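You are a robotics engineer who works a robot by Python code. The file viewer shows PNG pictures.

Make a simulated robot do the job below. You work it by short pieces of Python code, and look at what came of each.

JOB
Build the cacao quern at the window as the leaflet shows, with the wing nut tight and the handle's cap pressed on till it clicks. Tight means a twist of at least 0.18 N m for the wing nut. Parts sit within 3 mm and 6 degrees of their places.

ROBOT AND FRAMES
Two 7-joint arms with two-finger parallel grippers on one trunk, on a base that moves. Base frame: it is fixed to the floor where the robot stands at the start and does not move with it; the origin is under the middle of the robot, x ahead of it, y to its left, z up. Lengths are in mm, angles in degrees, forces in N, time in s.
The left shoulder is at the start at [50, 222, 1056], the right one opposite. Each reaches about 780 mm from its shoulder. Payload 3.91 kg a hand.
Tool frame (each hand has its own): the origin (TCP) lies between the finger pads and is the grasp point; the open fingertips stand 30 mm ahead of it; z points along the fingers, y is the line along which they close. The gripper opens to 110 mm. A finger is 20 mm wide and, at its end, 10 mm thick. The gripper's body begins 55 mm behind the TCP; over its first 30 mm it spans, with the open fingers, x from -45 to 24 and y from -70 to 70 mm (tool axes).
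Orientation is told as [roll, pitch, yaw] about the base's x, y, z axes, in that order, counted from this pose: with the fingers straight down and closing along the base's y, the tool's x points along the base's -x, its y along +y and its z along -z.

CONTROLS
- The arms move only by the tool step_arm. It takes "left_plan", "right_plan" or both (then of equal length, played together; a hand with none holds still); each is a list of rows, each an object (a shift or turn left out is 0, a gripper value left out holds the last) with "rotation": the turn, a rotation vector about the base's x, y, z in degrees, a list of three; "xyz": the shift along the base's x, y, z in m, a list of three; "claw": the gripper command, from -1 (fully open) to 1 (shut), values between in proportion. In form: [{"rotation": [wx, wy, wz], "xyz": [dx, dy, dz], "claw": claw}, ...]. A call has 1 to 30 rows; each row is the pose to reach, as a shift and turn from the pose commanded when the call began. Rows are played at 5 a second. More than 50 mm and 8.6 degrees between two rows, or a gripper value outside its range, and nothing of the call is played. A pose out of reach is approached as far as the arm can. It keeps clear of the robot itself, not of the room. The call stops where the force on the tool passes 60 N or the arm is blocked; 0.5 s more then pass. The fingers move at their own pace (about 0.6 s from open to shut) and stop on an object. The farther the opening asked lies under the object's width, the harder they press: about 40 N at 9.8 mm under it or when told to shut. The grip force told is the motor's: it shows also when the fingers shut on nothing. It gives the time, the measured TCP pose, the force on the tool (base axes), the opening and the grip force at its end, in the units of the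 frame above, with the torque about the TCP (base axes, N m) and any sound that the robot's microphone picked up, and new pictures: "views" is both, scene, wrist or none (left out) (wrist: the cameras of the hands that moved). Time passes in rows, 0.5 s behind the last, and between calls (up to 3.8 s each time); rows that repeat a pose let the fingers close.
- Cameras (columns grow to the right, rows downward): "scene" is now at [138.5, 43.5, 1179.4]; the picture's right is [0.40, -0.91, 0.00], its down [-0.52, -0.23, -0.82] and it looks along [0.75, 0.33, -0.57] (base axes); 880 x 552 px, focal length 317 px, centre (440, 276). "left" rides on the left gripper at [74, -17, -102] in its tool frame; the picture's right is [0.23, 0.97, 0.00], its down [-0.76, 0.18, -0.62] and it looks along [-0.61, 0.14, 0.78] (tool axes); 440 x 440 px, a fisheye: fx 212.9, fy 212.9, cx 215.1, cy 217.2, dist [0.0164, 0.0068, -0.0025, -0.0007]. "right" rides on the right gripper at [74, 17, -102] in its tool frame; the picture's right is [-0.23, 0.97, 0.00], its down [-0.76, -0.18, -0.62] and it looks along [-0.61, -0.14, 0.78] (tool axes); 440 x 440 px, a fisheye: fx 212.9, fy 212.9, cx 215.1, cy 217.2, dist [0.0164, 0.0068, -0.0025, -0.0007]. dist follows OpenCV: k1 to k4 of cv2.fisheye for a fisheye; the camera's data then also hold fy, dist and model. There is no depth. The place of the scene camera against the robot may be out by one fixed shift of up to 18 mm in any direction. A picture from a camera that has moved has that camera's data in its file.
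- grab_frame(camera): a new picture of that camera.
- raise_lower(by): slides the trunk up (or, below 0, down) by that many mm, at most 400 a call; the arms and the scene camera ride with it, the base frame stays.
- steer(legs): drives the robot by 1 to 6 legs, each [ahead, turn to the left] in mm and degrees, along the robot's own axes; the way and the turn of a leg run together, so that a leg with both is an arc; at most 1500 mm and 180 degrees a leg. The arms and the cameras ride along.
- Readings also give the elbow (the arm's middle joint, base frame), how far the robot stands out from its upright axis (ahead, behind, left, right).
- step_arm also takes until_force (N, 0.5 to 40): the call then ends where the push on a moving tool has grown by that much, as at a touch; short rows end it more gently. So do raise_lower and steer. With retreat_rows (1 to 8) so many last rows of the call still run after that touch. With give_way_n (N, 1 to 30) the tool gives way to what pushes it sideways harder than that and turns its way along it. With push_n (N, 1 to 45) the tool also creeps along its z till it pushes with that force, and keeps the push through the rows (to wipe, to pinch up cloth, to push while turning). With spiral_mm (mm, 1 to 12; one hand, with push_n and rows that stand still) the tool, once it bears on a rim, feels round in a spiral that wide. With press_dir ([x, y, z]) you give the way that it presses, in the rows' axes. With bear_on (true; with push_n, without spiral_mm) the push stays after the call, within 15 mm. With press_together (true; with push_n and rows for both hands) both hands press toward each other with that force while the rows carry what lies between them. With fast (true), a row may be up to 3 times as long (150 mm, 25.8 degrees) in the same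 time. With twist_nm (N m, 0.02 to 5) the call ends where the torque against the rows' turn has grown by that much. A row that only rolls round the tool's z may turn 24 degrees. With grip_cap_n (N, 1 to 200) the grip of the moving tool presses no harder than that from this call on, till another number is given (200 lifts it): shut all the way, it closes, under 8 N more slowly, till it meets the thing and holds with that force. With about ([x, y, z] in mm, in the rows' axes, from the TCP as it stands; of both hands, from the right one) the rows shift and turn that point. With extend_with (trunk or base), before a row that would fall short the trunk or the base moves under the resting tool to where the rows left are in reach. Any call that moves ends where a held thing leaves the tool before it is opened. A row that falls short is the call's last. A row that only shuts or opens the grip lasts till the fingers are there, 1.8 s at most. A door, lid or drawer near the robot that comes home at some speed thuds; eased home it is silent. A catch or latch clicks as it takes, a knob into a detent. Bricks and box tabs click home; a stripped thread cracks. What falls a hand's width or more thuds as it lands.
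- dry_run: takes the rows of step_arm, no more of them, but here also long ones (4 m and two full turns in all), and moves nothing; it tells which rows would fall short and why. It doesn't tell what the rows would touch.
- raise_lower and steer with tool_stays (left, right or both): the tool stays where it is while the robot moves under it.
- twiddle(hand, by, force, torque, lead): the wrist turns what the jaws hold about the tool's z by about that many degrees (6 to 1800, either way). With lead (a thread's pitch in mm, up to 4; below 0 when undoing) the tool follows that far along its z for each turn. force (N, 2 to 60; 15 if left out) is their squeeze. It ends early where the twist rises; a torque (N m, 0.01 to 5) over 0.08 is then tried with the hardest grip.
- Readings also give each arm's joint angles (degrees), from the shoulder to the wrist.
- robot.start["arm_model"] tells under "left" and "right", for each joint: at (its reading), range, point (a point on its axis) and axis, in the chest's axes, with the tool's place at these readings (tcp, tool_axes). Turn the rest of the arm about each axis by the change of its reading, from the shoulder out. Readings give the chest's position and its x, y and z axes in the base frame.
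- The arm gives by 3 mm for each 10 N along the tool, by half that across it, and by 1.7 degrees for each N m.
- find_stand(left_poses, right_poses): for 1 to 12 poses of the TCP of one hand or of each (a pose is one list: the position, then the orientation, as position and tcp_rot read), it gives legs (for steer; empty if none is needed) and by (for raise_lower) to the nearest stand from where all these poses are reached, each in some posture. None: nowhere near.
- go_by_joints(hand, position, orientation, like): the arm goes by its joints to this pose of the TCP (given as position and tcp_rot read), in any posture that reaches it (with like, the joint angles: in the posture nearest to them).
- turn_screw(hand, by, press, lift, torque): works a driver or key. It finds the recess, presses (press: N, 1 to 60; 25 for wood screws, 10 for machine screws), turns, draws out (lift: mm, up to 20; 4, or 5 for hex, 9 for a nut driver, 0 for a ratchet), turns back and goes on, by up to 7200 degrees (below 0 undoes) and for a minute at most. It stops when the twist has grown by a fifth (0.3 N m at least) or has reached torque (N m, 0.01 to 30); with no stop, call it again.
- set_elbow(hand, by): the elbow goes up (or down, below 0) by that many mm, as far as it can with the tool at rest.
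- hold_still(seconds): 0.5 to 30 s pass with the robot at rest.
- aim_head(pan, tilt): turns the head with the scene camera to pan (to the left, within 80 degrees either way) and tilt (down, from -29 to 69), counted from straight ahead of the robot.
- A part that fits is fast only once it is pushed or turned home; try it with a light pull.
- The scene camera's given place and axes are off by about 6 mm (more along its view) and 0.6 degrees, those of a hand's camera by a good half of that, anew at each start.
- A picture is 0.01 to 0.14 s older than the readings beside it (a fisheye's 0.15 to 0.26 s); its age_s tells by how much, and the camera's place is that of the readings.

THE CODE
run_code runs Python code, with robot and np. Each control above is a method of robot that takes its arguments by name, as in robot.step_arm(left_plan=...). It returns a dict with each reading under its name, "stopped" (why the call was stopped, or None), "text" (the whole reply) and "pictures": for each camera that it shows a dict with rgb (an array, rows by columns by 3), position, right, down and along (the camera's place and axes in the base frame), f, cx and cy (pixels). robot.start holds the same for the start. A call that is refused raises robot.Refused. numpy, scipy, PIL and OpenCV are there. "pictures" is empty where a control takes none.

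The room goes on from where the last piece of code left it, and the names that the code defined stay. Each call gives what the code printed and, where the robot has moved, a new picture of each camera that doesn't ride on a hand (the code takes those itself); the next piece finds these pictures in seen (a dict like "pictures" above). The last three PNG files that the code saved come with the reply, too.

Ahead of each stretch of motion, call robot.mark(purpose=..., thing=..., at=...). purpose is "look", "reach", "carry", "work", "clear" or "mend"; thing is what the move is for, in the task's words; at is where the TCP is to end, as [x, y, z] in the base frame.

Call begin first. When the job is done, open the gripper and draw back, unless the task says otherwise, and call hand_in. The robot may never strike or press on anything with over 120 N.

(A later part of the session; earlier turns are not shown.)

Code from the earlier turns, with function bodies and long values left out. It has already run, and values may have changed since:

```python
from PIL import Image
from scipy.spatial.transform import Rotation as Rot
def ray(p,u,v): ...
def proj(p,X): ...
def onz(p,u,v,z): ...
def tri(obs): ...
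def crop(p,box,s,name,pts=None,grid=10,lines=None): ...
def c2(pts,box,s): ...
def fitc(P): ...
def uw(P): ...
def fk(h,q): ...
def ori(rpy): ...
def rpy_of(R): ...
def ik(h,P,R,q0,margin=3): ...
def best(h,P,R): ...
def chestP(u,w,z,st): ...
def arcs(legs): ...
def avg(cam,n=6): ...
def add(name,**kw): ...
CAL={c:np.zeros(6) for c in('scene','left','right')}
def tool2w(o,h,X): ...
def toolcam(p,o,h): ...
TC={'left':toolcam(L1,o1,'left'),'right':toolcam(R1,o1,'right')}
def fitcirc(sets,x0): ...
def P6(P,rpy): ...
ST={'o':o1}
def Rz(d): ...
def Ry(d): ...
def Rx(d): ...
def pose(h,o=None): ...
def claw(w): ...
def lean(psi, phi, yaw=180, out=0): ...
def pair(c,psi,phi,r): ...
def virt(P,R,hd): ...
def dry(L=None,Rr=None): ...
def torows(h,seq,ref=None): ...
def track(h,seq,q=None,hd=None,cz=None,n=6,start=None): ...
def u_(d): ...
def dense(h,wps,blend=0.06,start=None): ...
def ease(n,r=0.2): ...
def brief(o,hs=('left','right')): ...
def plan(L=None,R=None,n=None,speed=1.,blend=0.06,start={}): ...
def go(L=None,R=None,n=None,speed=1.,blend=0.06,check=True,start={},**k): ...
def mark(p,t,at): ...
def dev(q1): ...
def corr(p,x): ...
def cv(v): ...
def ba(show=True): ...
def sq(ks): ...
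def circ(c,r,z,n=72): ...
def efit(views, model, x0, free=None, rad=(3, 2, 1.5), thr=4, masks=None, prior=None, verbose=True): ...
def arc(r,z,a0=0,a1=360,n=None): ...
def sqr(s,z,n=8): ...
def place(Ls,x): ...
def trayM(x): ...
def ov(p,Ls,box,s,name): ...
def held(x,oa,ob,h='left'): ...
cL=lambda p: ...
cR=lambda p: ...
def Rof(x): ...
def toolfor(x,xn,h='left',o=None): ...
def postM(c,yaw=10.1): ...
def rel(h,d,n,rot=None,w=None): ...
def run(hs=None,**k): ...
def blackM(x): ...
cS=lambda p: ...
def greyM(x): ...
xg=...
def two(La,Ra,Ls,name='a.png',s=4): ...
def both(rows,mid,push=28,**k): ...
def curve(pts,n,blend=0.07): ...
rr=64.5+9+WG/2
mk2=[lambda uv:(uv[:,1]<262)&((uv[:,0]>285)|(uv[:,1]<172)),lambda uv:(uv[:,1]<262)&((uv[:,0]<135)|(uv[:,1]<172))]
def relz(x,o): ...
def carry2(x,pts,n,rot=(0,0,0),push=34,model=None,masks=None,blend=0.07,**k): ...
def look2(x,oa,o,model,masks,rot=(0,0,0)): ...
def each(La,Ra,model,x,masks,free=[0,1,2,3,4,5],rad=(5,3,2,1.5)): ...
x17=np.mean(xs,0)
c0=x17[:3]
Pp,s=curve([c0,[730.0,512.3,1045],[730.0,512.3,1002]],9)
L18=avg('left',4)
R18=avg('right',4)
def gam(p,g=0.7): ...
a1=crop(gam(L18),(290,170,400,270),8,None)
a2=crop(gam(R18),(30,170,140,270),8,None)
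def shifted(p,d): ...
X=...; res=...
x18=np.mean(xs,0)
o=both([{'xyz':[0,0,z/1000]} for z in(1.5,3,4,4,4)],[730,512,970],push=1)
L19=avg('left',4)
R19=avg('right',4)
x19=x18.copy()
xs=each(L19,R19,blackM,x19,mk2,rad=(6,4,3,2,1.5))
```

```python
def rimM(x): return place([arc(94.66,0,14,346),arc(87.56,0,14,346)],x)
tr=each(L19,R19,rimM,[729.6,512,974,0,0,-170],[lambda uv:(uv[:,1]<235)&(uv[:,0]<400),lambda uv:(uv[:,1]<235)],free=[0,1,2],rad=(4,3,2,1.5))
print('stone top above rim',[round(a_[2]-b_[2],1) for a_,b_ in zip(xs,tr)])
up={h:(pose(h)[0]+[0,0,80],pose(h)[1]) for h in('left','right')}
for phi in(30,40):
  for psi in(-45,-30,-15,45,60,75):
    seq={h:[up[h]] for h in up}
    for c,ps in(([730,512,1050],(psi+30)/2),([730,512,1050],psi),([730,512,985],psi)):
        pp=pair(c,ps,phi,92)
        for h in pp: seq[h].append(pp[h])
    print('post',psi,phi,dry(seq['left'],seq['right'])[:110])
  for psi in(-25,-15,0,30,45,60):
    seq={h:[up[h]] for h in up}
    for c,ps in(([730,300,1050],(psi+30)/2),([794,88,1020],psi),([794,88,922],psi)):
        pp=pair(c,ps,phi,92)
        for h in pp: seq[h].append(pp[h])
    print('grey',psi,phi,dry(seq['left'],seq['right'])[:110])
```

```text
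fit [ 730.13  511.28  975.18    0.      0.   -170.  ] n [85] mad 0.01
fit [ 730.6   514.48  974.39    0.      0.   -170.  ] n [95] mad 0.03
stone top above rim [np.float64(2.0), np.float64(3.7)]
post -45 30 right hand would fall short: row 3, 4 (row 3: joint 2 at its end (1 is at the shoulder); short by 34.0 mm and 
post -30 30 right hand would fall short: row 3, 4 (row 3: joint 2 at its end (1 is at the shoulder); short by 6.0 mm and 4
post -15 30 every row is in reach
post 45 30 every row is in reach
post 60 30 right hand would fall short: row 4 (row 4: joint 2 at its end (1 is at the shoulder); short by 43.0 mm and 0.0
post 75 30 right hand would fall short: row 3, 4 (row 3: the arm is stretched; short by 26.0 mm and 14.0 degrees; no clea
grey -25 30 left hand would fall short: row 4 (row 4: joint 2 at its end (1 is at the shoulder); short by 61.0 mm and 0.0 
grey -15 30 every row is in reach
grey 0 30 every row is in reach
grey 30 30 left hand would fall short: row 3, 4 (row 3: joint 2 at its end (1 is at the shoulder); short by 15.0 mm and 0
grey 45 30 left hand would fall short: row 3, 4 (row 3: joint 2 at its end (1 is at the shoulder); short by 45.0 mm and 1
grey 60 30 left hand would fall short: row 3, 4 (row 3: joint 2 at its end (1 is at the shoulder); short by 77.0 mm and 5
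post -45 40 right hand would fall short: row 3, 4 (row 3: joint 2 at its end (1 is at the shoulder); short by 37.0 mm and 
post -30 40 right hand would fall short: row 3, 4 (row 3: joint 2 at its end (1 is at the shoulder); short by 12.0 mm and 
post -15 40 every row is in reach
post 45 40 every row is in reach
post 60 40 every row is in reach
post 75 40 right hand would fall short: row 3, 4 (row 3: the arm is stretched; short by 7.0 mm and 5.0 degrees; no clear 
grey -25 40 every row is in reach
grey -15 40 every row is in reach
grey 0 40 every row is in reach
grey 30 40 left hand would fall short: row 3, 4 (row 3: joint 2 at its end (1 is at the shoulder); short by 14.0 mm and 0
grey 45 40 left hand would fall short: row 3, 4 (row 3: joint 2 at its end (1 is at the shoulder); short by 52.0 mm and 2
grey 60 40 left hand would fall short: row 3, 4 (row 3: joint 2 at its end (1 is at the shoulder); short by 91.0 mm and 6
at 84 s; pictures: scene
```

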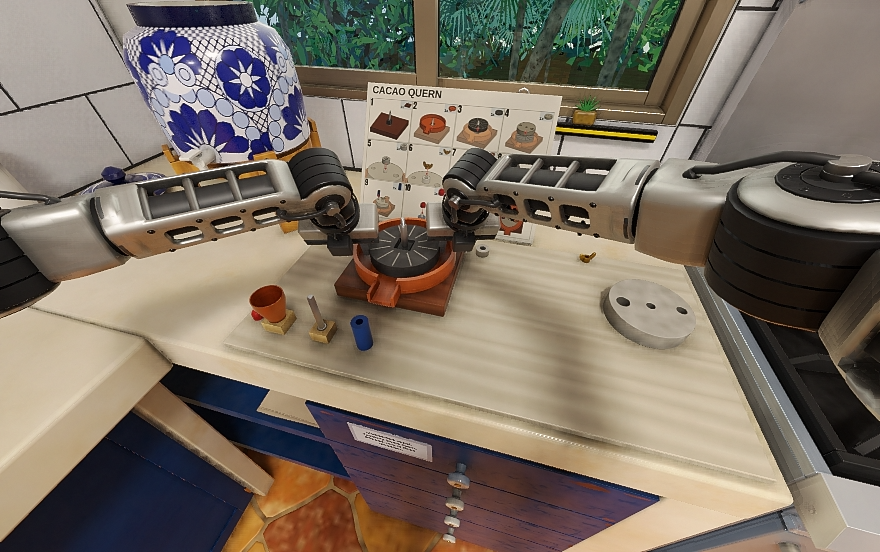

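```python
for psi,phi in[(-5,30),(-5,38),(-12,38),(3,38),(-5,45)]:
    seq=[up['left']]+[pair(c,ps,phi,92)['left'] for c,ps in(([730,300,1050],12),([794,88,1020],psi),([794,88,922],psi))]
    print(psi,phi);track('left',seq,n=3)
```

```text
-5 30
left [ 673.  588. 1072.] [  78.   48.  -73.   99. -125.   88.   64.] 0.0 elbow [ 352.  690. 1194.]
left [ 696.  387. 1076.] [  81.   24.  -78.   98. -125.   89.   69.] 0.0 elbow [ 442.  602. 1196.]
left [ 787.  181. 1046.] [  83.  -18.  -82.   44. -123.   71.   47.] 0.0 elbow [ 488.  393. 1203.]
left [787. 181. 948.] [  73.  -21.  -87.   36. -128.   60.   47.] 0.0 elbow [ 476.  375. 1156.]
-5 38
left [ 673.  588. 1072.] [  78.   48.  -73.   99. -125.   88.   64.] 0.0 elbow [ 352.  690. 1194.]
left [ 693.  386. 1074.] [  80.   26.  -81.  104. -134.   87.   75.] 0.0 elbow [ 435.  611. 1191.]
left [ 784.  181. 1044.] [  80.  -13.  -84.   57. -133.   69.   56.] 0.0 elbow [ 489.  419. 1188.]
left [784. 181. 946.] [  71.  -15.  -89.   48. -139.   58.   58.] 0.0 elbow [ 477.  403. 1142.]
-12 38
left [ 673.  588. 1072.] [  78.   48.  -73.   99. -125.   88.   64.] 0.0 elbow [ 352.  690. 1194.]
left [ 693.  386. 1074.] [  80.   26.  -81.  104. -134.   87.   75.] 0.0 elbow [ 435.  611. 1191.]
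left [ 795.  182. 1044.] [  80.  -12.  -83.   54. -130.   64.   46.] 0.0 elbow [ 489.  422. 1188.]
left [795. 182. 946.] [  71.  -15.  -88.   45. -135.   53.   47.] 0.0 elbow [ 477.  405. 1142.]
3 38
left [ 673.  588. 1072.] [  78.   48.  -73.   99. -125.   88.   64.] 0.0 elbow [ 352.  690. 1194.]
left [ 693.  386. 1074.] [  80.   26.  -81.  104. -134.   87.   75.] 0.0 elbow [ 435.  611. 1191.]
left [ 771.  179. 1044.] [  81.  -15.  -85.   58. -136.   75.   66.] 0.0 elbow [ 488.  409. 1189.]
left [771. 179. 946.] [  71.  -17.  -91.   50. -142.   64.   69.] 0.0 elbow [ 476.  395. 1142.]
-5 45
left [ 673.  588. 1072.] [  78.   48.  -73.   99. -125.   88.   64.] 0.0 elbow [ 352.  690. 1194.]
left [ 690.  386. 1071.] [  77.   27.  -81.  109. -144.   87.   78.] 0.0 elbow [ 430.  614. 1177.]
left [ 781.  181. 1041.] [  78.  -10.  -84.   64. -143.   67.   63.] 0.0 elbow [ 487.  434. 1173.]
left [781. 181. 943.] [  68.  -12.  -91.   55. -151.   57.   67.] 0.0 elbow [ 473.  418. 1128.]
at 84 s; pictures: none, as the robot has not moved
```

```python
tl=corr(TC['left'],CAL['left'])
for uv in c2([(118,330),(85,331),(200,262),(150,258)],(140,100),4):
    d=ray(tl,*uv);print((tl['position']+d*(10-tl['position'][0])/d[0]).round(1))
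PSI,PHI=-8,38;eo=u_(120)
cg=np.array([xg[0],xg[1],926.5])+6.5*u_(PSI)
PL,RL=pose('left');PR,RR=pose('right')
rows=lambda sg:[{'xyz':((sg*eo*a_+[b_,0,z])/1000).tolist()} for a_,b_,z in((2,0,0),(3.5,0,4),(4,0,16),(4,0,40))]
rr_=rows(-1)
for r_ in rr_: r_['xyz'][0]+=0.001
o=run(left_plan=rows(1),right_plan=rr_)
p0=pair([728,490,1060],26,31,98);p1=pair([745,300,1062],8,36,98);p2=pair(cg+[-8,25,85],PSI+2,PHI,rr+6);p3=pair(cg+[0,0,42],PSI,PHI,rr+6)
mark('reach','grey upper stone',pair(cg,PSI,PHI,rr)['left'][0])
o=go(L=[p['left'] for p in(p0,p1,p2,p3)],R=[p['right'] for p in(p0,p1,p2,p3)],speed=0.75,blend=0.04)
print(p3['left'][0],p3['right'][0])
L20=avg('left',3);R20=avg('right',3);o20=o
xs=each(L20,R20,greyM,xg,mk2,free=[0,1,2,5])
two(L20,R20,greyM(np.mean(xs,0)))
```

```text
[ 10. -29.   3.]
[ 10.  -33.4   1.1]
[ 10.  -19.9  30.5]
[ 10.  -28.3  28.3]
t 85.0 stopped None base [191.6, 207.8, 12.8] chest z 1234.3
  left [670.4, 590.0, 1033.4] [-1.6, 30.1, -151.1] F [0.6, 0.3, 0.1] T [0.03, -0.01, -0.01] w 37.6 g 0.1 q [  73.   49.  -74.  100. -128.   83.   66.]
  right [765.2, 425.4, 1026.3] [-1.9, 30.3, -150.9] F [0.6, -0.2, -0.3] T [0.0, -0.01, -0.03] w 37.5 g 0.0 q [  92.   -5. -104.   54. -102.   57.   49.]
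  >> left joints allow a turn about the tool's z of: [250.0, -130.0]
  >> right joints allow a turn about the tool's z of: [130.0, -220.0]
t 89.1 stopped None base [191.5, 207.8, 12.8] chest z 1231.9
  left [795.7, 187.0, 991.8] [-0.1, 38.1, 172.2] F [-0.4, -0.1, -0.5] T [0.0, 0.05, -0.01] w 37.6 g 0.2 q [  74.  -13.  -84.   50. -136.   61.   51.]
  right [769.6, -8.4, 994.0] [0.2, 38.0, 172.0] F [-0.1, 0.2, -0.8] T [-0.01, -0.01, 0.0] w 37.5 g 0.1 q [ 101.   62. -121.  109. -134.   59.   86.]
  >> left joints allow a turn about the tool's z of: [230.0, -130.0]
  >> right joints allow a turn about the tool's z of: [90.0, -270.0]
[795.6643289  186.79495013 992.14032261] [768.24722801  -8.28785941 992.14032261]
fit [794.47  87.54 941.23   0.     0.   -77.66  64.37   6.38  10.32  42.84   7.62  46.91] n [73] mad 0.25
fit [795.72  87.48 941.19   0.     0.   -78.04  64.37   6.38  10.32  42.84   7.62  46.91] n [76] mad 0.24
at 89 s; pictures: scene, a.png
```

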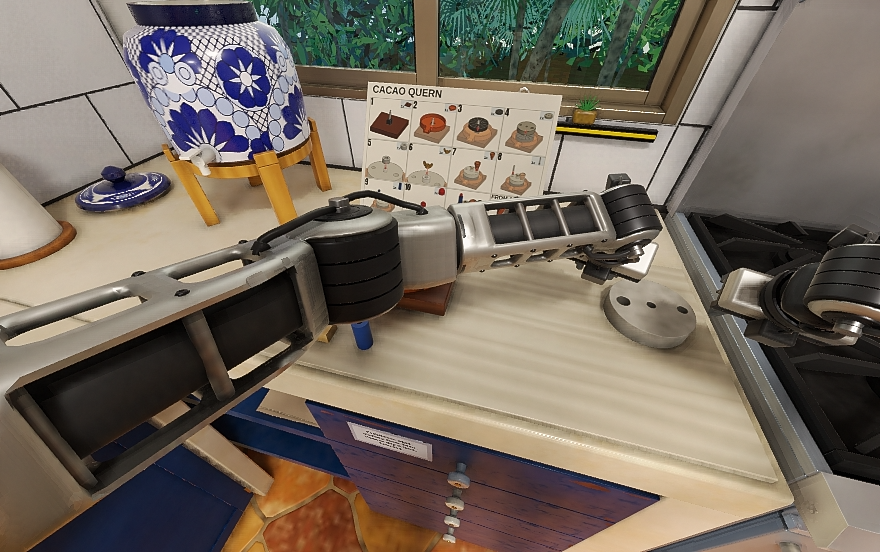

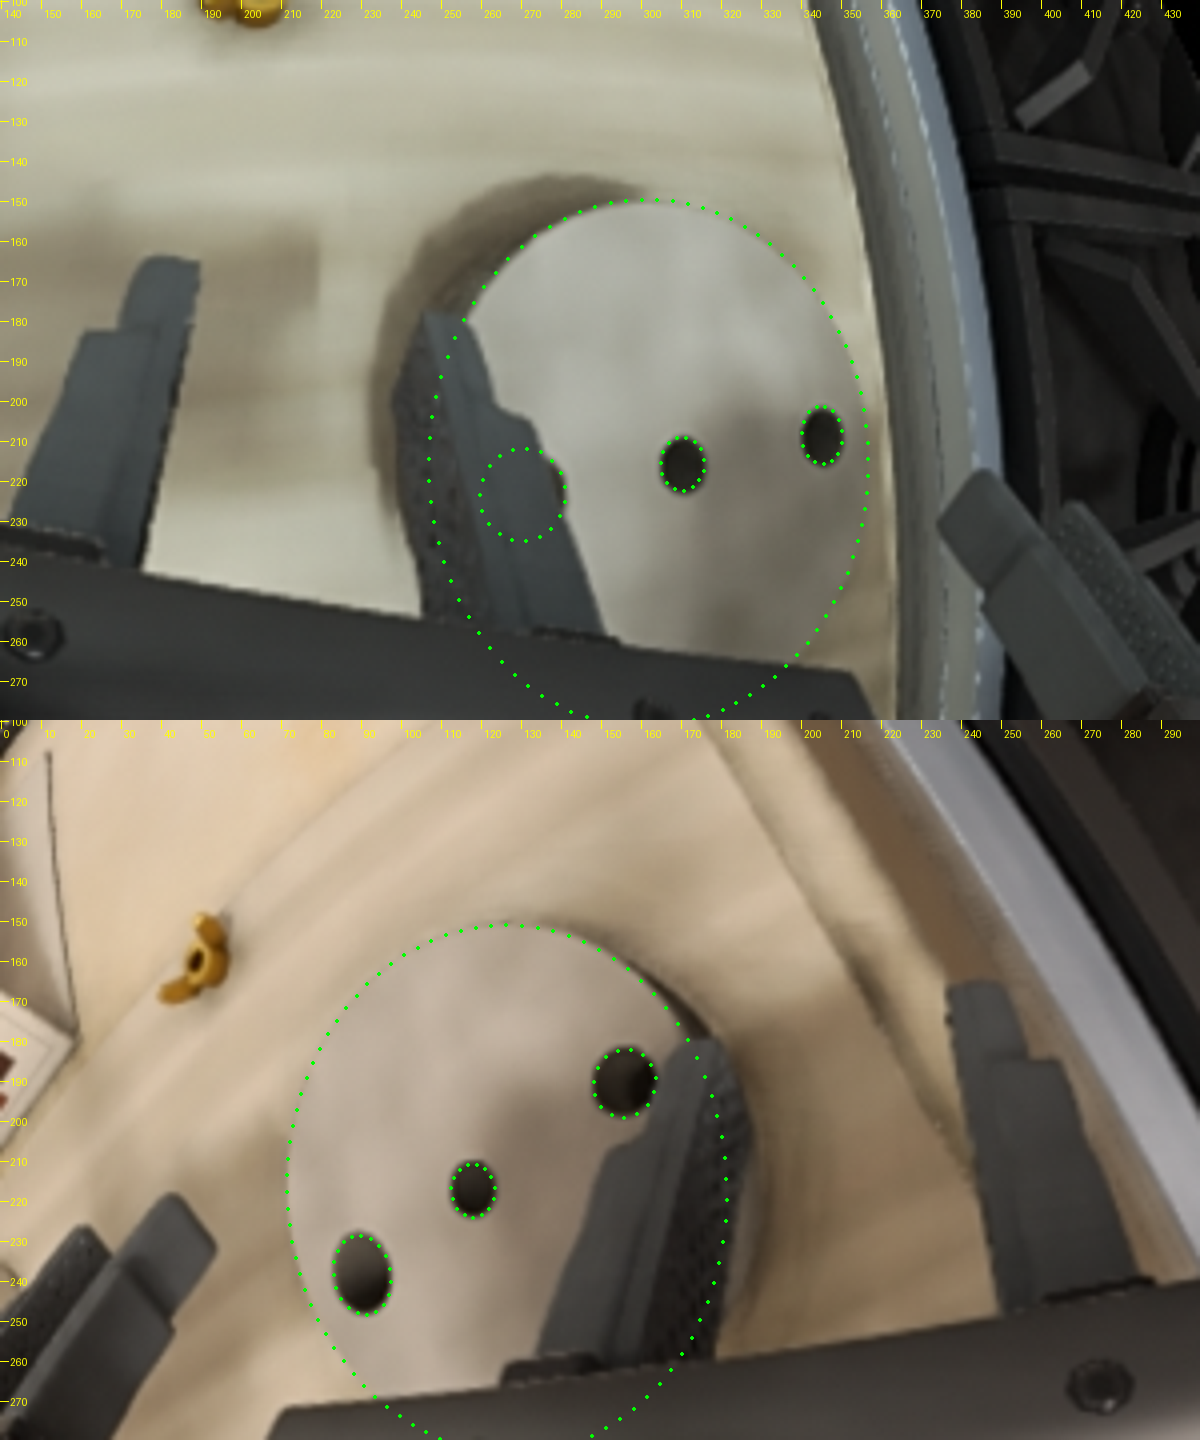

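```python
xg=np.mean(xs,0);cg=np.array([xg[0],xg[1],925.0])+7*u_(PSI)
p2=pair(cg,PSI,PHI,rr+4)
o=go(L=[p2['left']],R=[p2['right']],n=7)
print(p2['left'][0],p2['right'][0])
ok=o and max(np.linalg.norm(o[h+'_ft_force']) for h in('left','right'))<3 and max(np.linalg.norm(o[h+'_position']-p2[h][0]) for h in p2)<4
if ok:
    mid=np.array([xg[0],xg[1],932])
    o=both([{'xyz':[0,0,0]}]*5,mid,push=35)
    mark('carry','grey upper stone',pair([736,515,990],22,PHI,89)['left'][0])
    o=both([{'xyz':[0,0,z/1000]} for z in(2,7,15,25,34,40)],mid,push=35)
    L21=avg('left',3);R21=avg('right',3);o21=o
    x21=xg.copy();x21[2]+=36
    xs=each(L21,R21,greyM,x21,mk2);x21=np.mean(xs,0)
    two(L21,R21,greyM(x21))
```

```text
t 90.9 stopped None base [191.5, 207.8, 12.8] chest z 1231.8
  left [796.9, 185.3, 947.9] [0.1, 38.1, 172.3] F [-0.7, 0.0, -0.8] T [0.03, 0.01, 0.02] w 37.6 g 0.1 q [  70.  -16.  -86.   44. -139.   56.   51.]
  right [770.7, -7.6, 948.3] [0.2, 38.1, 172.1] F [-0.7, 0.3, 0.6] T [0.05, 0.0, 0.01] w 37.5 g 0.2 q [  94.   59. -121.  105. -140.   55.   91.]
  >> left joints allow a turn about the tool's z of: [230.0, -130.0]
  >> right joints allow a turn about the tool's z of: [90.0, -270.0]
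[797.1678464  184.66408538 948.64032261] [770.30743791  -6.45765189 948.64032261]
t 92.2 stopped None base [191.5, 207.7, 12.7] chest z 1232.6
  left [797.7, 179.9, 950.6] [-1.5, 37.9, 172.9] F [3.0, 28.8, 7.7] T [-0.01, 0.13, 0.11] w 34.0 g 0.1 q [  71.  -19.  -86.   40. -139.   56.   51.]
  right [769.5, -3.3, 947.9] [1.5, 37.8, 171.7] F [-9.1, -37.0, 8.5] T [0.0, 0.01, 0.33] w 33.0 g 0.1 q [  93.   58. -120.  104. -139.   57.   92.]
  >> left joints allow a turn about the tool's z of: [230.0, -110.0]
  >> right joints allow a turn about the tool's z of: [90.0, -280.0]
t 93.9 stopped None base [191.5, 207.7, 12.8] chest z 1231.7
  left [802.9, 182.4, 982.8] [-2.8, 37.6, 172.9] F [9.6, 33.6, -4.2] T [0.44, 0.03, 0.34] w 33.4 g 0.0 q [  74.  -18.  -85.   42. -138.   61.   51.]
  right [771.3, 2.3, 980.1] [2.7, 37.0, 172.6] F [-10.0, -33.0, -5.4] T [-0.37, 0.07, 0.31] w 33.5 g 0.0 q [  97.   59. -118.  107. -134.   62.   87.]
  >> left joints allow a turn about the tool's z of: [230.0, -130.0]
  >> right joints allow a turn about the tool's z of: [90.0, -270.0]
fit [794.19  96.75 985.41   4.29   1.65 -81.57  64.37   6.38  10.32  42.84   7.62  46.91] n [44] mad 0.34
fit [800.08  91.6  972.49  -0.05  -0.01 -81.23  64.37   6.38  10.32  42.84   7.62  46.91] n [86] mad 0.21
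at 94 s; pictures: scene, a.png
```

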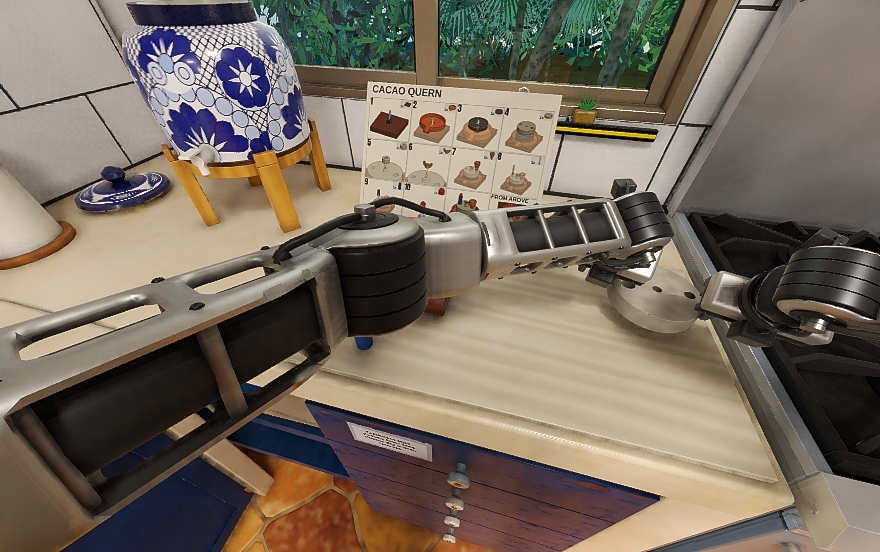

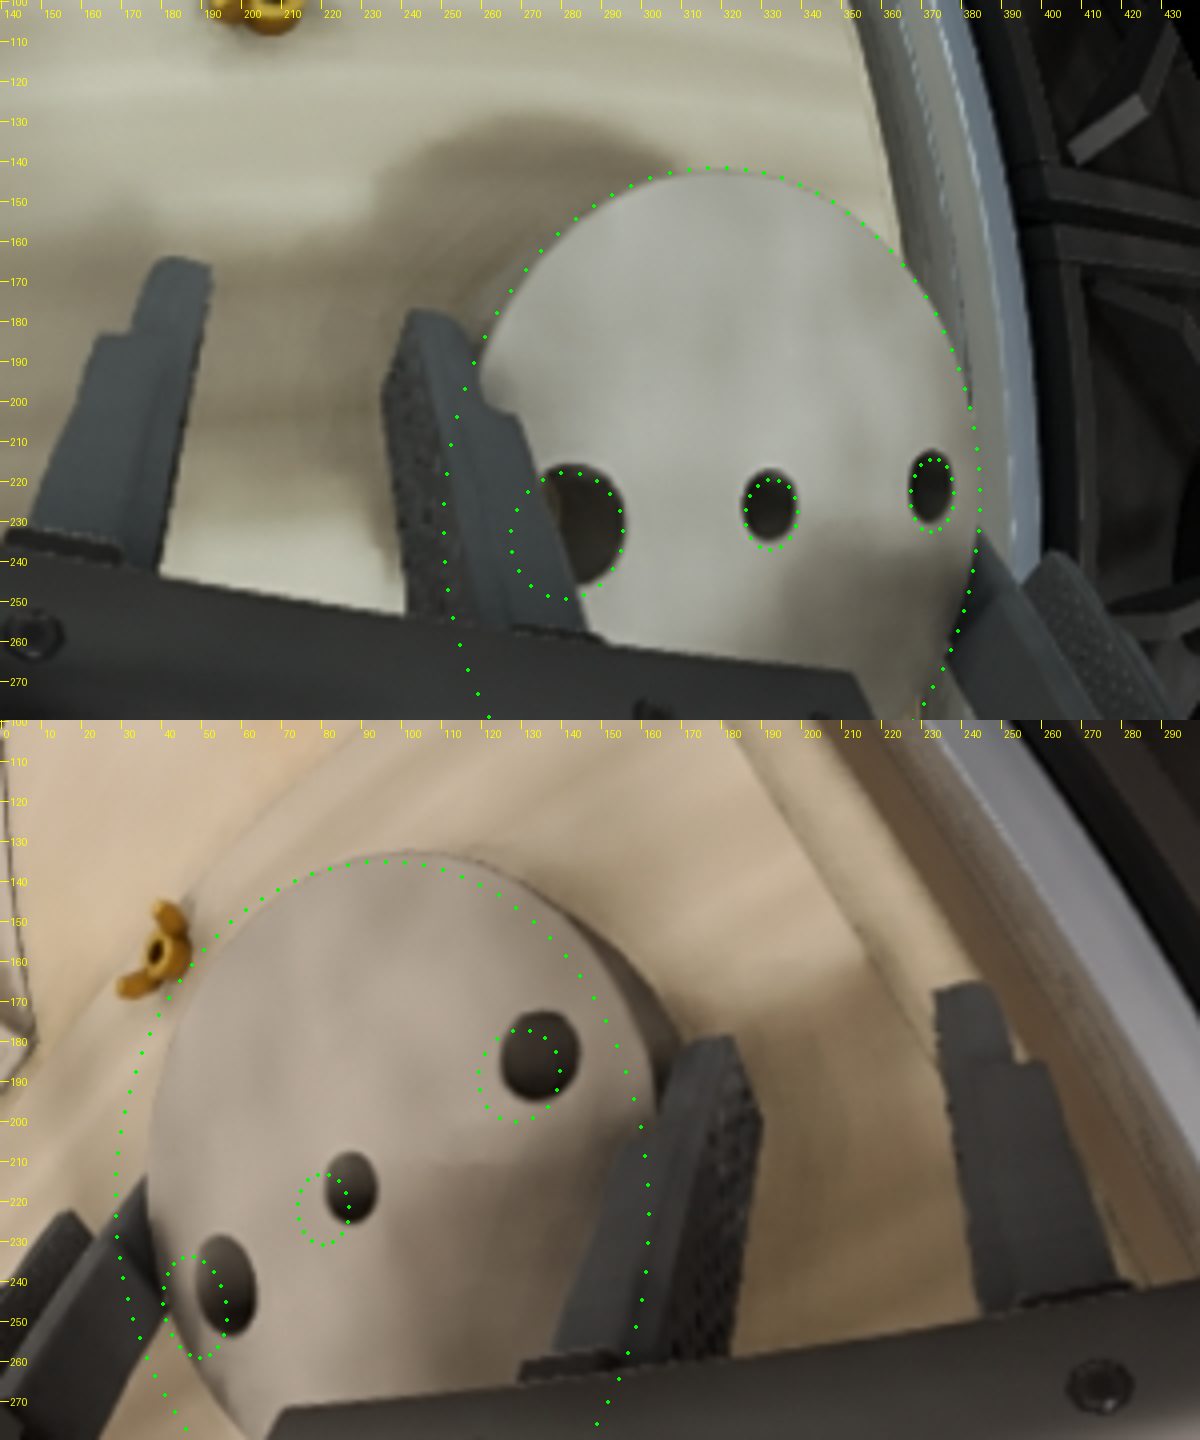

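```python
xs=each(L21,R21,greyM,xs[1],mk2,rad=(4,3,2,1.5));x21=np.mean(xs,0);print(relz(x21,o21))
def look2(x,oa,o,model,masks,rot=(0,0,0)):
    La=avg('left',3);Ra=avg('right',3);Lo,Ro,xo=ST['L'],ST['R'],ST['xs'];out=[]
    for pn,po,xx,m in((cL(La),cL(Lo),xo[0],masks[0]),(cR(Ra),cR(Ro),xo[1],masks[1])):
        B=lambda p:np.array([p['right'],p['down'],p['along']]).T
        M=B(pn)@B(po).T;y=np.array(xx);y[:3]=pn['position']+M@(xx[:3]-po['position'])
        e=Rot.from_matrix(M@Rof(xx)).as_euler('zxy',degrees=True);y[3:6]=e[1],e[2],e[0]
        z=efit([pn],model,y,free=[0,1,2,3,4,5],rad=(3,2,1.5),masks=[m]);print('   slip',(z-y)[:6].round(1));out.append(z)
    ST['L'],ST['R'],ST['xs']=La,Ra,out
    return np.mean(out,0)
ST['L'],ST['R'],ST['xs']=L21,R21,xs
o,x22=carry2(x21,[[785,140,1000],[735,290,1010]],14,rot=(0,0,17),push=35,model=greyM,masks=mk2,blend=0.12)
two(ST['L'],ST['R'],greyM(x22))
```

```text
fit [798.74  91.07 974.17   1.05  -0.17 -80.93  64.37   6.38  10.32  42.84   7.62  46.91] n [84] mad 0.24
fit [800.17  91.73 972.33   0.    -0.02 -81.19  64.37   6.38  10.32  42.84   7.62  46.91] n [86] mad 0.24
[12.4 -1.  -8.2]
t 97.2 stopped None base [191.6, 207.7, 12.8] chest z 1231.7
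  left [716.1, 374.9, 1020.7] [-1.7, 37.5, -171.2] F [-3.1, 17.2, -4.1] T [0.33, 0.06, 0.06] w 35.5 g 0.1 q [  74.   22.  -82.   96. -140.   82.   71.]
  right [741.0, 193.3, 1020.9] [1.8, 37.3, -171.2] F [2.9, -16.9, -5.4] T [-0.43, 0.05, -0.15] w 35.6 g 0.0 q [  96.   35. -108.  107. -129.   70.   88.]
  >> left joints allow a turn about the tool's z of: [280.0, -120.0]
  >> right joints allow a turn about the tool's z of: [120.0, -280.0]
fit [ 736.92  285.14 1013.44    3.16    0.67  -65.7    64.37    6.38   10.32   42.84    7.62   46.91] n [61] mad 0.22
   slip [ 1.   2.   1.6  3.   0.6 -0. ]
fit [ 740.6   287.64 1009.7     9.12   -1.14  -61.12   64.37    6.38   10.32   42.84    7.62   46.91] n [49] mad 0.26
   slip [-0.4 -0.3 -5.4  8.3 -1.   3.3]
at 97 s; pictures: scene, a.png
```

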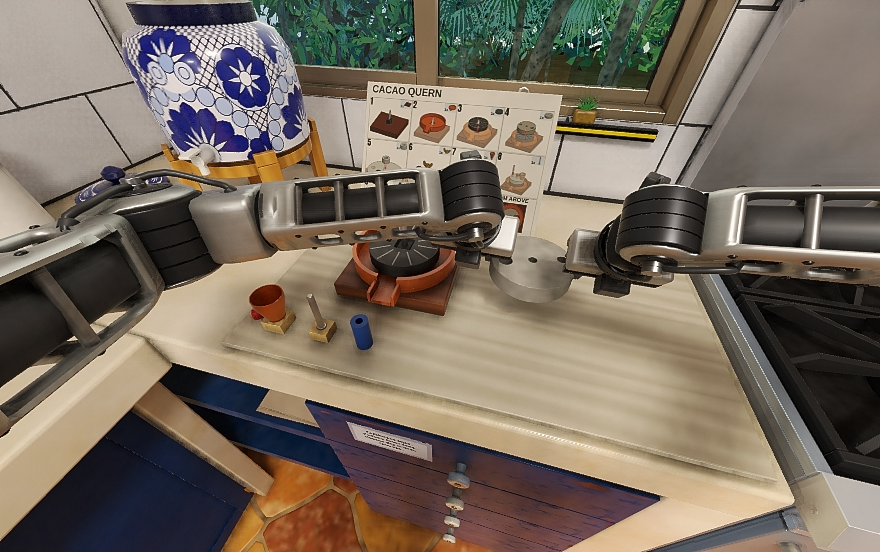

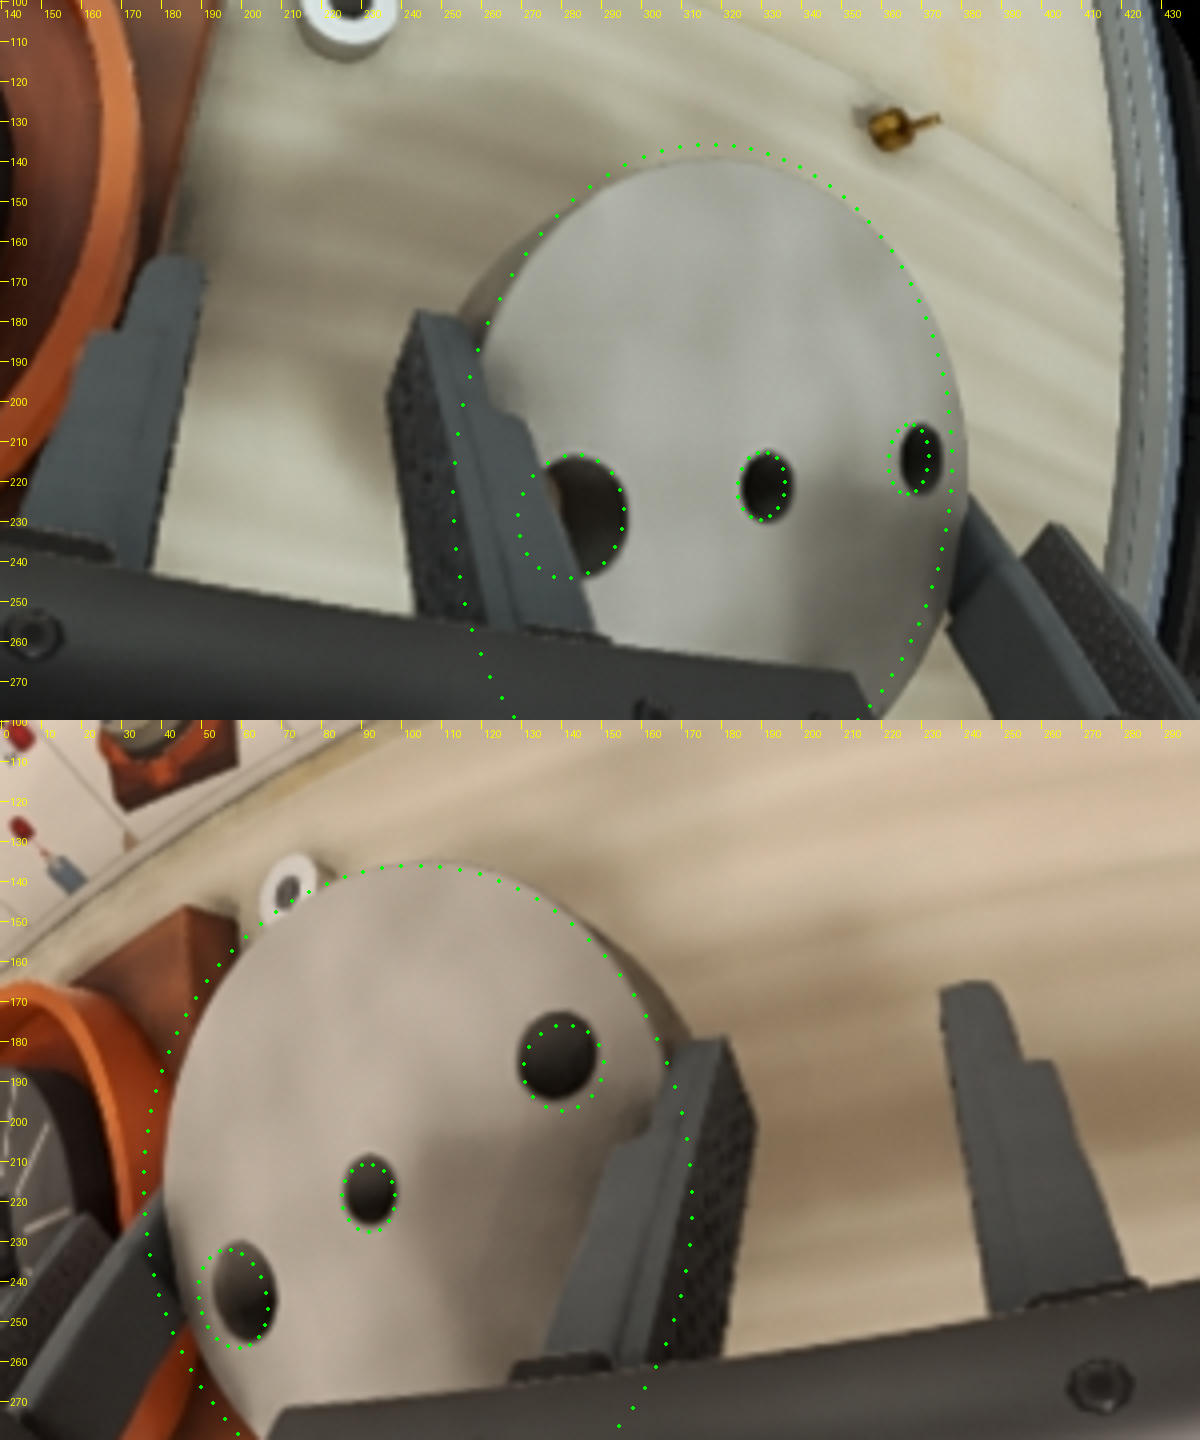

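```python
print(o['text'][-300:])
o=both([{'xyz':[0,0,0]}]*3,[738,286,1005],push=36)
def blob(p,uv,r=16):
    u,v=int(round(uv[0])),int(round(uv[1]));g=p['rgb'].astype(float).mean(2)[v-r:v+r+1,u-r:u+r+1]
    from scipy.ndimage import label
    th=(np.percentile(g,2)+np.percentile(g,70))/2;lab,n=label(g<th);yy,xx=np.mgrid[-r:r+1,-r:r+1]
    k=min((i for i in range(1,n+1) if (lab==i).sum()>20),key=lambda i:np.hypot(xx[lab==i].mean(),yy[lab==i].mean()))
    return np.array([u+xx[lab==k].mean(),v+yy[lab==k].mean()])
def fitgrey(La,Ra,uvL=((331,222),(370,214)),uvR=((92,217),(139,183))):
    bl=[blob(La,u) for u in uvL];br=[blob(Ra,u) for u in uvR]
    C=tri([(cL(La),*bl[0]),(cR(Ra),*br[0])])[0];S=tri([(cL(La),*bl[1]),(cR(Ra),*br[1])])[0];d=S-C
    x=xg.copy();x[:3]=C;x[3:5]=0;x[5]=np.degrees(np.arctan2(d[1],d[0]));print('holes',C,d,np.round(bl,1).tolist(),np.round(br,1).tolist())
    out=[]
    for p,b,m in((cL(La),bl,mk2[0]),(cR(Ra),br,mk2[1])):
        y=x.copy();y[:3]=onz(p,*b[0],C[2]);out.append(efit([p],greyM,y,free=[0,1,2,3,4,5],rad=(3,2,1.5,1.5),masks=[m]))
    return out
L23=avg('left',3);R23=avg('right',3);o23=o;xs=fitgrey(L23,R23);x23=np.mean(xs,0);print(relz(x23,o))
two(L23,R23,greyM(x23))
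```

```text
0]
trunk travel left (down, up): [-475.0, 8.0]
robot x, y, heading: [191.6, 207.7, 12.8]
stands out: [572.0, 293.0, 375.0, 445.0]
chest position: [196.4, 212.8, 1231.7]
chest axes: [[0.9757, 0.2191, -0.0008], [-0.2191, 0.9757, 0.0002], [0.0009, 0.0, 1.0]]
head pan, tilt: [11.1, 43.1]
stops so far: 1
t 98.3 stopped None base [191.5, 207.8, 12.8] chest z 1231.7
  left [717.3, 375.0, 1020.4] [-2.9, 37.5, -170.5] F [-4.8, 35.4, -4.7] T [0.48, 0.11, 0.31] w 33.3 g 0.0 q [  74.   21.  -82.   95. -141.   83.   72.]
  right [741.4, 195.2, 1018.3] [2.8, 37.2, -171.9] F [5.7, -35.3, -5.2] T [-0.53, 0.0, -0.46] w 33.1 g 0.1 q [  95.   34. -108.  106. -129.   72.   89.]
  >> left joints allow a turn about the tool's z of: [280.0, -120.0]
  >> right joints allow a turn about the tool's z of: [120.0, -280.0]
holes [ 742.1  285.7 1009. ] [ 21.2 -41.6  -0.8] [[331.5, 223.8], [371.0, 217.9]] [[92.0, 219.2], [138.7, 184.4]]
fit [ 741.2   285.69 1009.25    1.44    0.54  -62.81   64.37    6.38   10.32   42.84    7.62   46.91] n [87] mad 0.25
fit [ 743.32  287.26 1007.8     1.34    0.45  -62.96   64.37    6.38   10.32   42.84    7.62   46.91] n [89] mad 0.26
[ 12.9   1.4 -10.8]
at 98 s; pictures: scene, a.png
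```

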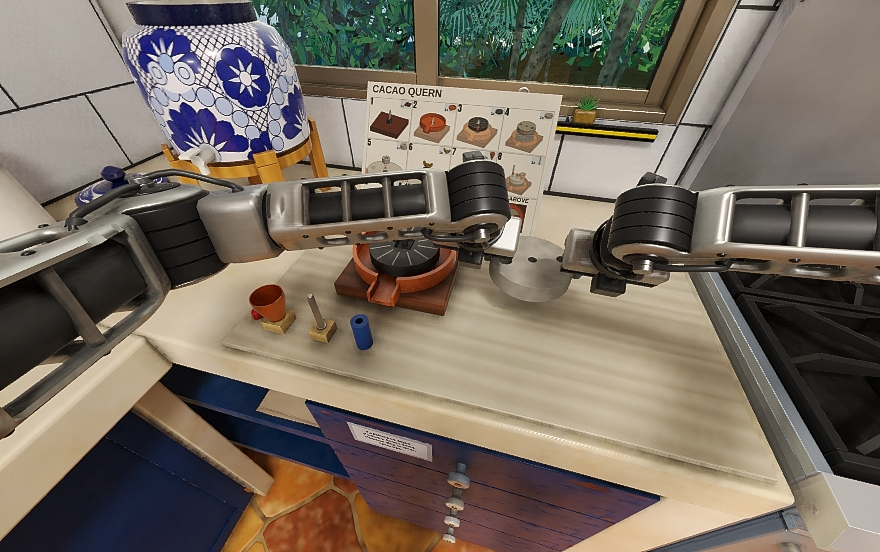

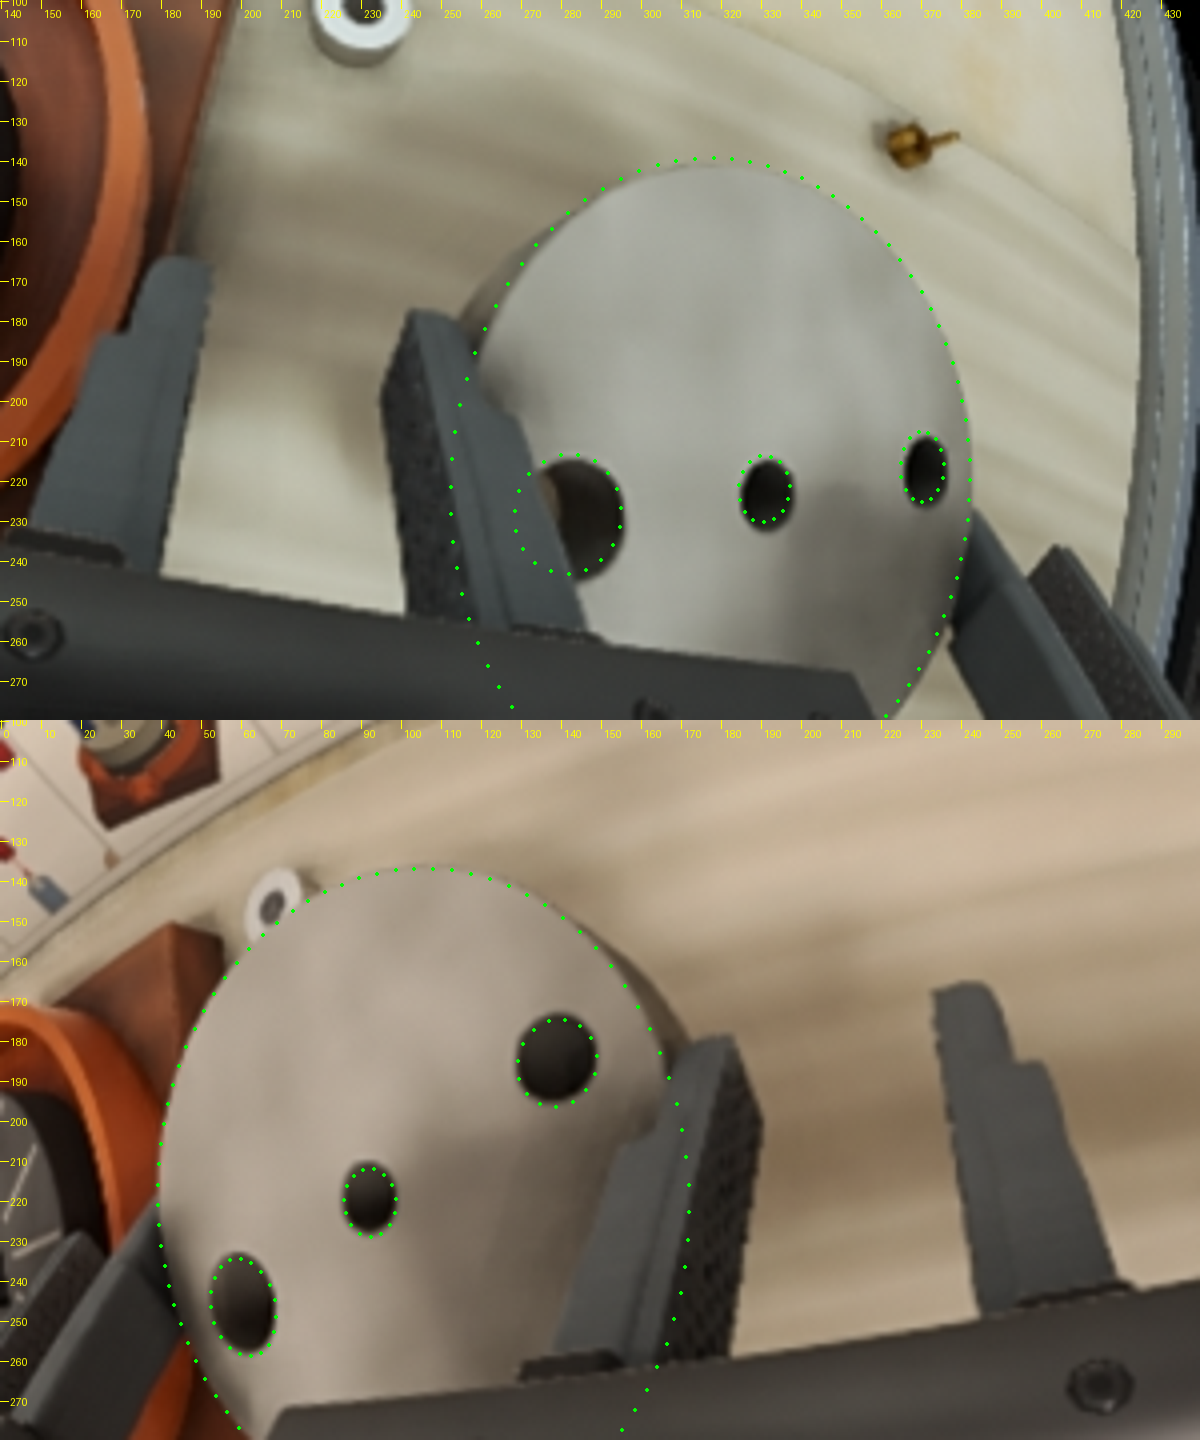

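```python
def look2(x,oa,o,model,masks,rot=(0,0,0)):
    La=avg('left',3);Ra=avg('right',3);xs=fitgrey(La,Ra);ST['L'],ST['R'],ST['xs']=La,Ra,xs;y=np.mean(xs,0);print('in hands',relz(y,o));return y
o,x24=carry2(x23,[[740,310,1055],[736,385,1074]],13,rot=(-0.8,0,0),push=40,blend=0.12)
if relz(x24,o)[2]>-13 and abs(o['left_ft_force'][1])>22:
    o,x25=carry2(x24,[[729.8,512.5,1072]],15,push=40)
    two(ST['L'],ST['R'],greyM(x25))
```

```text
t 101.4 stopped None base [191.6, 207.8, 12.8] chest z 1231.7
  left [710.3, 471.3, 1084.4] [-2.0, 37.5, -169.8] F [-5.9, 32.7, -4.1] T [0.54, 0.05, 0.05] w 33.4 g 0.0 q [  78.   36.  -74.  101. -131.   83.   60.]
  right [735.2, 293.4, 1086.6] [3.9, 37.3, -170.9] F [5.9, -33.4, -4.4] T [-0.65, -0.02, -0.42] w 33.6 g 0.0 q [ 100.   17. -101.   93. -119.   80.   86.]
  >> left joints allow a turn about the tool's z of: [250.0, -140.0]
  >> right joints allow a turn about the tool's z of: [120.0, -260.0]
holes [ 735.2  384.2 1075.3] [ 22.5 -40.5  -0.7] [[330.8, 220.7], [370.1, 213.4]] [[93.5, 220.5], [139.9, 184.5]]
fit [ 735.99  384.23 1075.89    1.45    0.82  -60.9    64.37    6.38   10.32   42.84    7.62   46.91] n [83] mad 0.24
fit [ 735.16  385.69 1073.26    0.96    1.22  -60.82   64.37    6.38   10.32   42.84    7.62   46.91] n [83] mad 0.25
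in hands [ 12.8   2.6 -10.9]
t 104.8 stopped None base [191.5, 207.8, 12.8] chest z 1231.8
  left [702.6, 598.6, 1082.3] [-2.0, 37.6, -169.7] F [-6.3, 34.6, -4.2] T [0.62, 0.17, 0.31] w 33.0 g 0.1 q [  76.   52.  -70.   98. -124.   72.   44.]
  right [733.3, 423.6, 1084.4] [4.1, 37.5, -170.9] F [4.9, -35.1, -4.0] T [-0.71, -0.03, -0.33] w 33.3 g 0.0 q [  96.  -10.  -99.   61. -118.   79.   80.]
  >> left joints allow a turn about the tool's z of: [220.0, -160.0]
  >> right joints allow a turn about the tool's z of: [110.0, -250.0]
holes [ 730.   513.3 1072.6] [ 23.4 -40.2  -0.1] [[331.1, 219.2], [370.9, 211.2]] [[94.4, 222.6], [139.7, 185.3]]
fit [ 729.61  512.57 1072.12    0.16    0.45  -59.48   64.37    6.38   10.32   42.84    7.62   46.91] n [82] mad 0.25
fit [ 730.74  514.15 1072.     -0.59    0.87  -59.89   64.37    6.38   10.32   42.84    7.62   46.91] n [82] mad 0.27
in hands [ 12.2   2.3 -11.3]
at 105 s; pictures: scene, a.png
```

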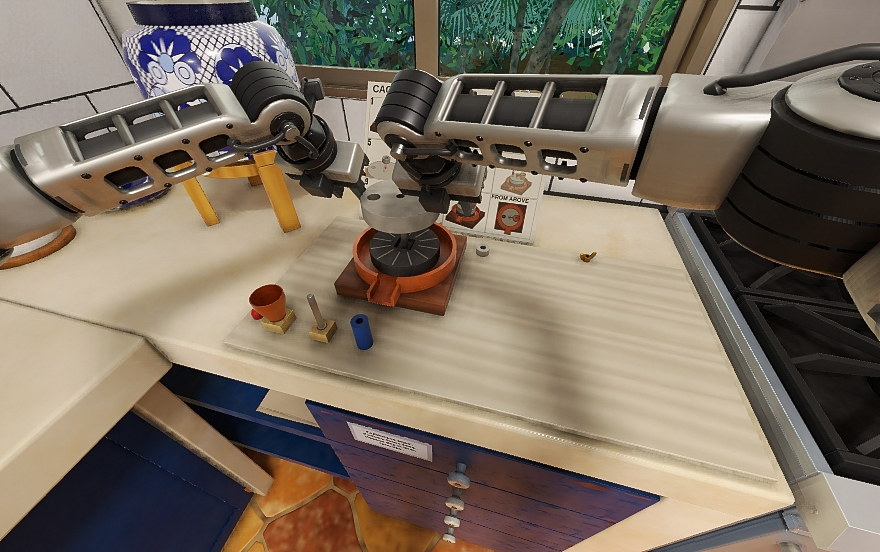

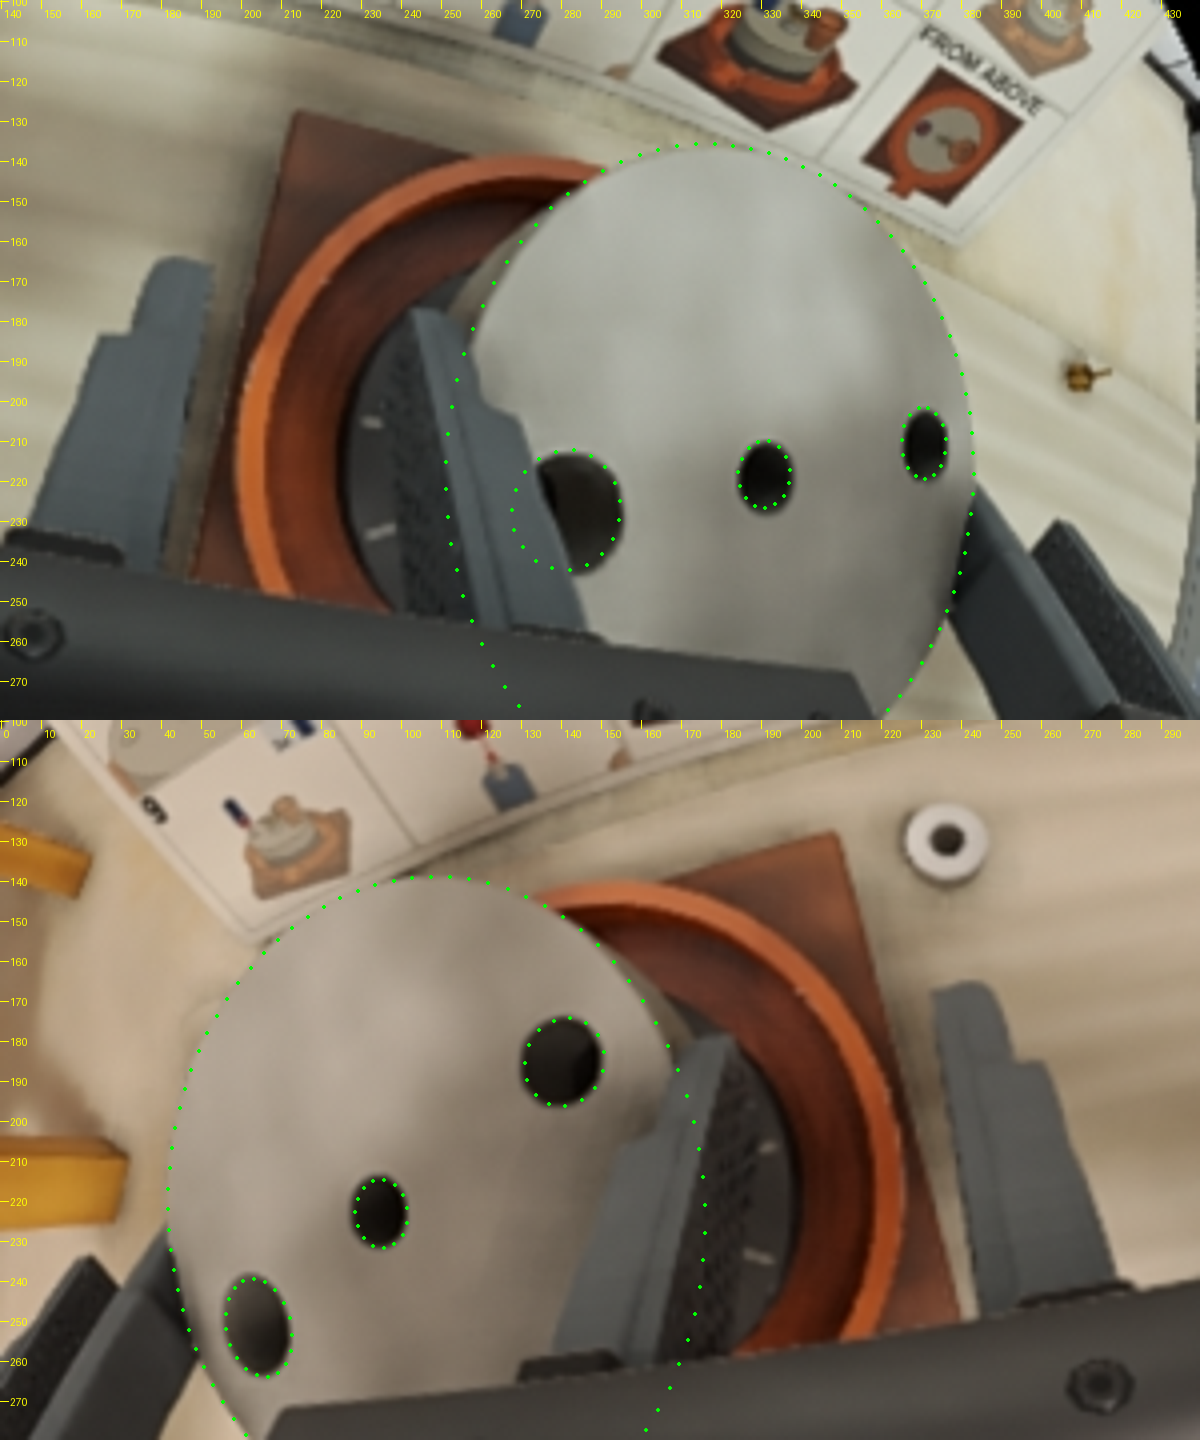

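```python
La,Ra=ST['L'],ST['R'];xs=ST['xs']
mt=[lambda uv:(uv[:,1]<245)&(uv[:,0]<280)&((uv[:,0]<225)|(uv[:,1]<165)),lambda uv:(uv[:,1]<245)&(uv[:,0]>145)&((uv[:,0]>205)|(uv[:,1]<165))]
tr=each(La,Ra,rimM,[730.3,512.5,974,0,0,-170],mt,free=[0,1,2],rad=(4,3,2,1.5))
tr2=each(La,Ra,rimM,[730.3,512.5,973.5,0,0,-170],mt,free=[0,1],rad=(4,3,2,1.5))
for t,t2,x in zip(tr,tr2,xs):
    b=x[:3]+Rof(x)@[0,0,-28];print('rim - hole bottom',(t[:3]-b).round(1),(t2[:3]-b).round(1))
S25=avg('scene');S25['hd']=12.8
crop(cS(S25),(340,170,480,300),9,'b.png',pts=np.vstack([proj(cS(S25),L) for L in rimM([730.3,512.5,973.5,0,0,-170])+greyM(x25)]))
```

```text
fit [ 730.21  513.63  973.18    0.      0.   -170.  ] n [56] mad 0.1
fit [ 731.5   515.05  971.85    0.      0.   -170.  ] n [52] mad 0.21
fit [ 730.07  513.65  973.5     0.      0.   -170.  ] n [56] mad 0.12
fit [ 731.09  514.91  973.5     0.      0.   -170.  ] n [51] mad 0.25
rim - hole bottom [  0.8   1.  -70.9] [  0.7   1.  -70.6]
rim - hole bottom [  1.2   1.2 -72.2] [  0.8   1.1 -70.5]
at 105 s; pictures: b.png
```

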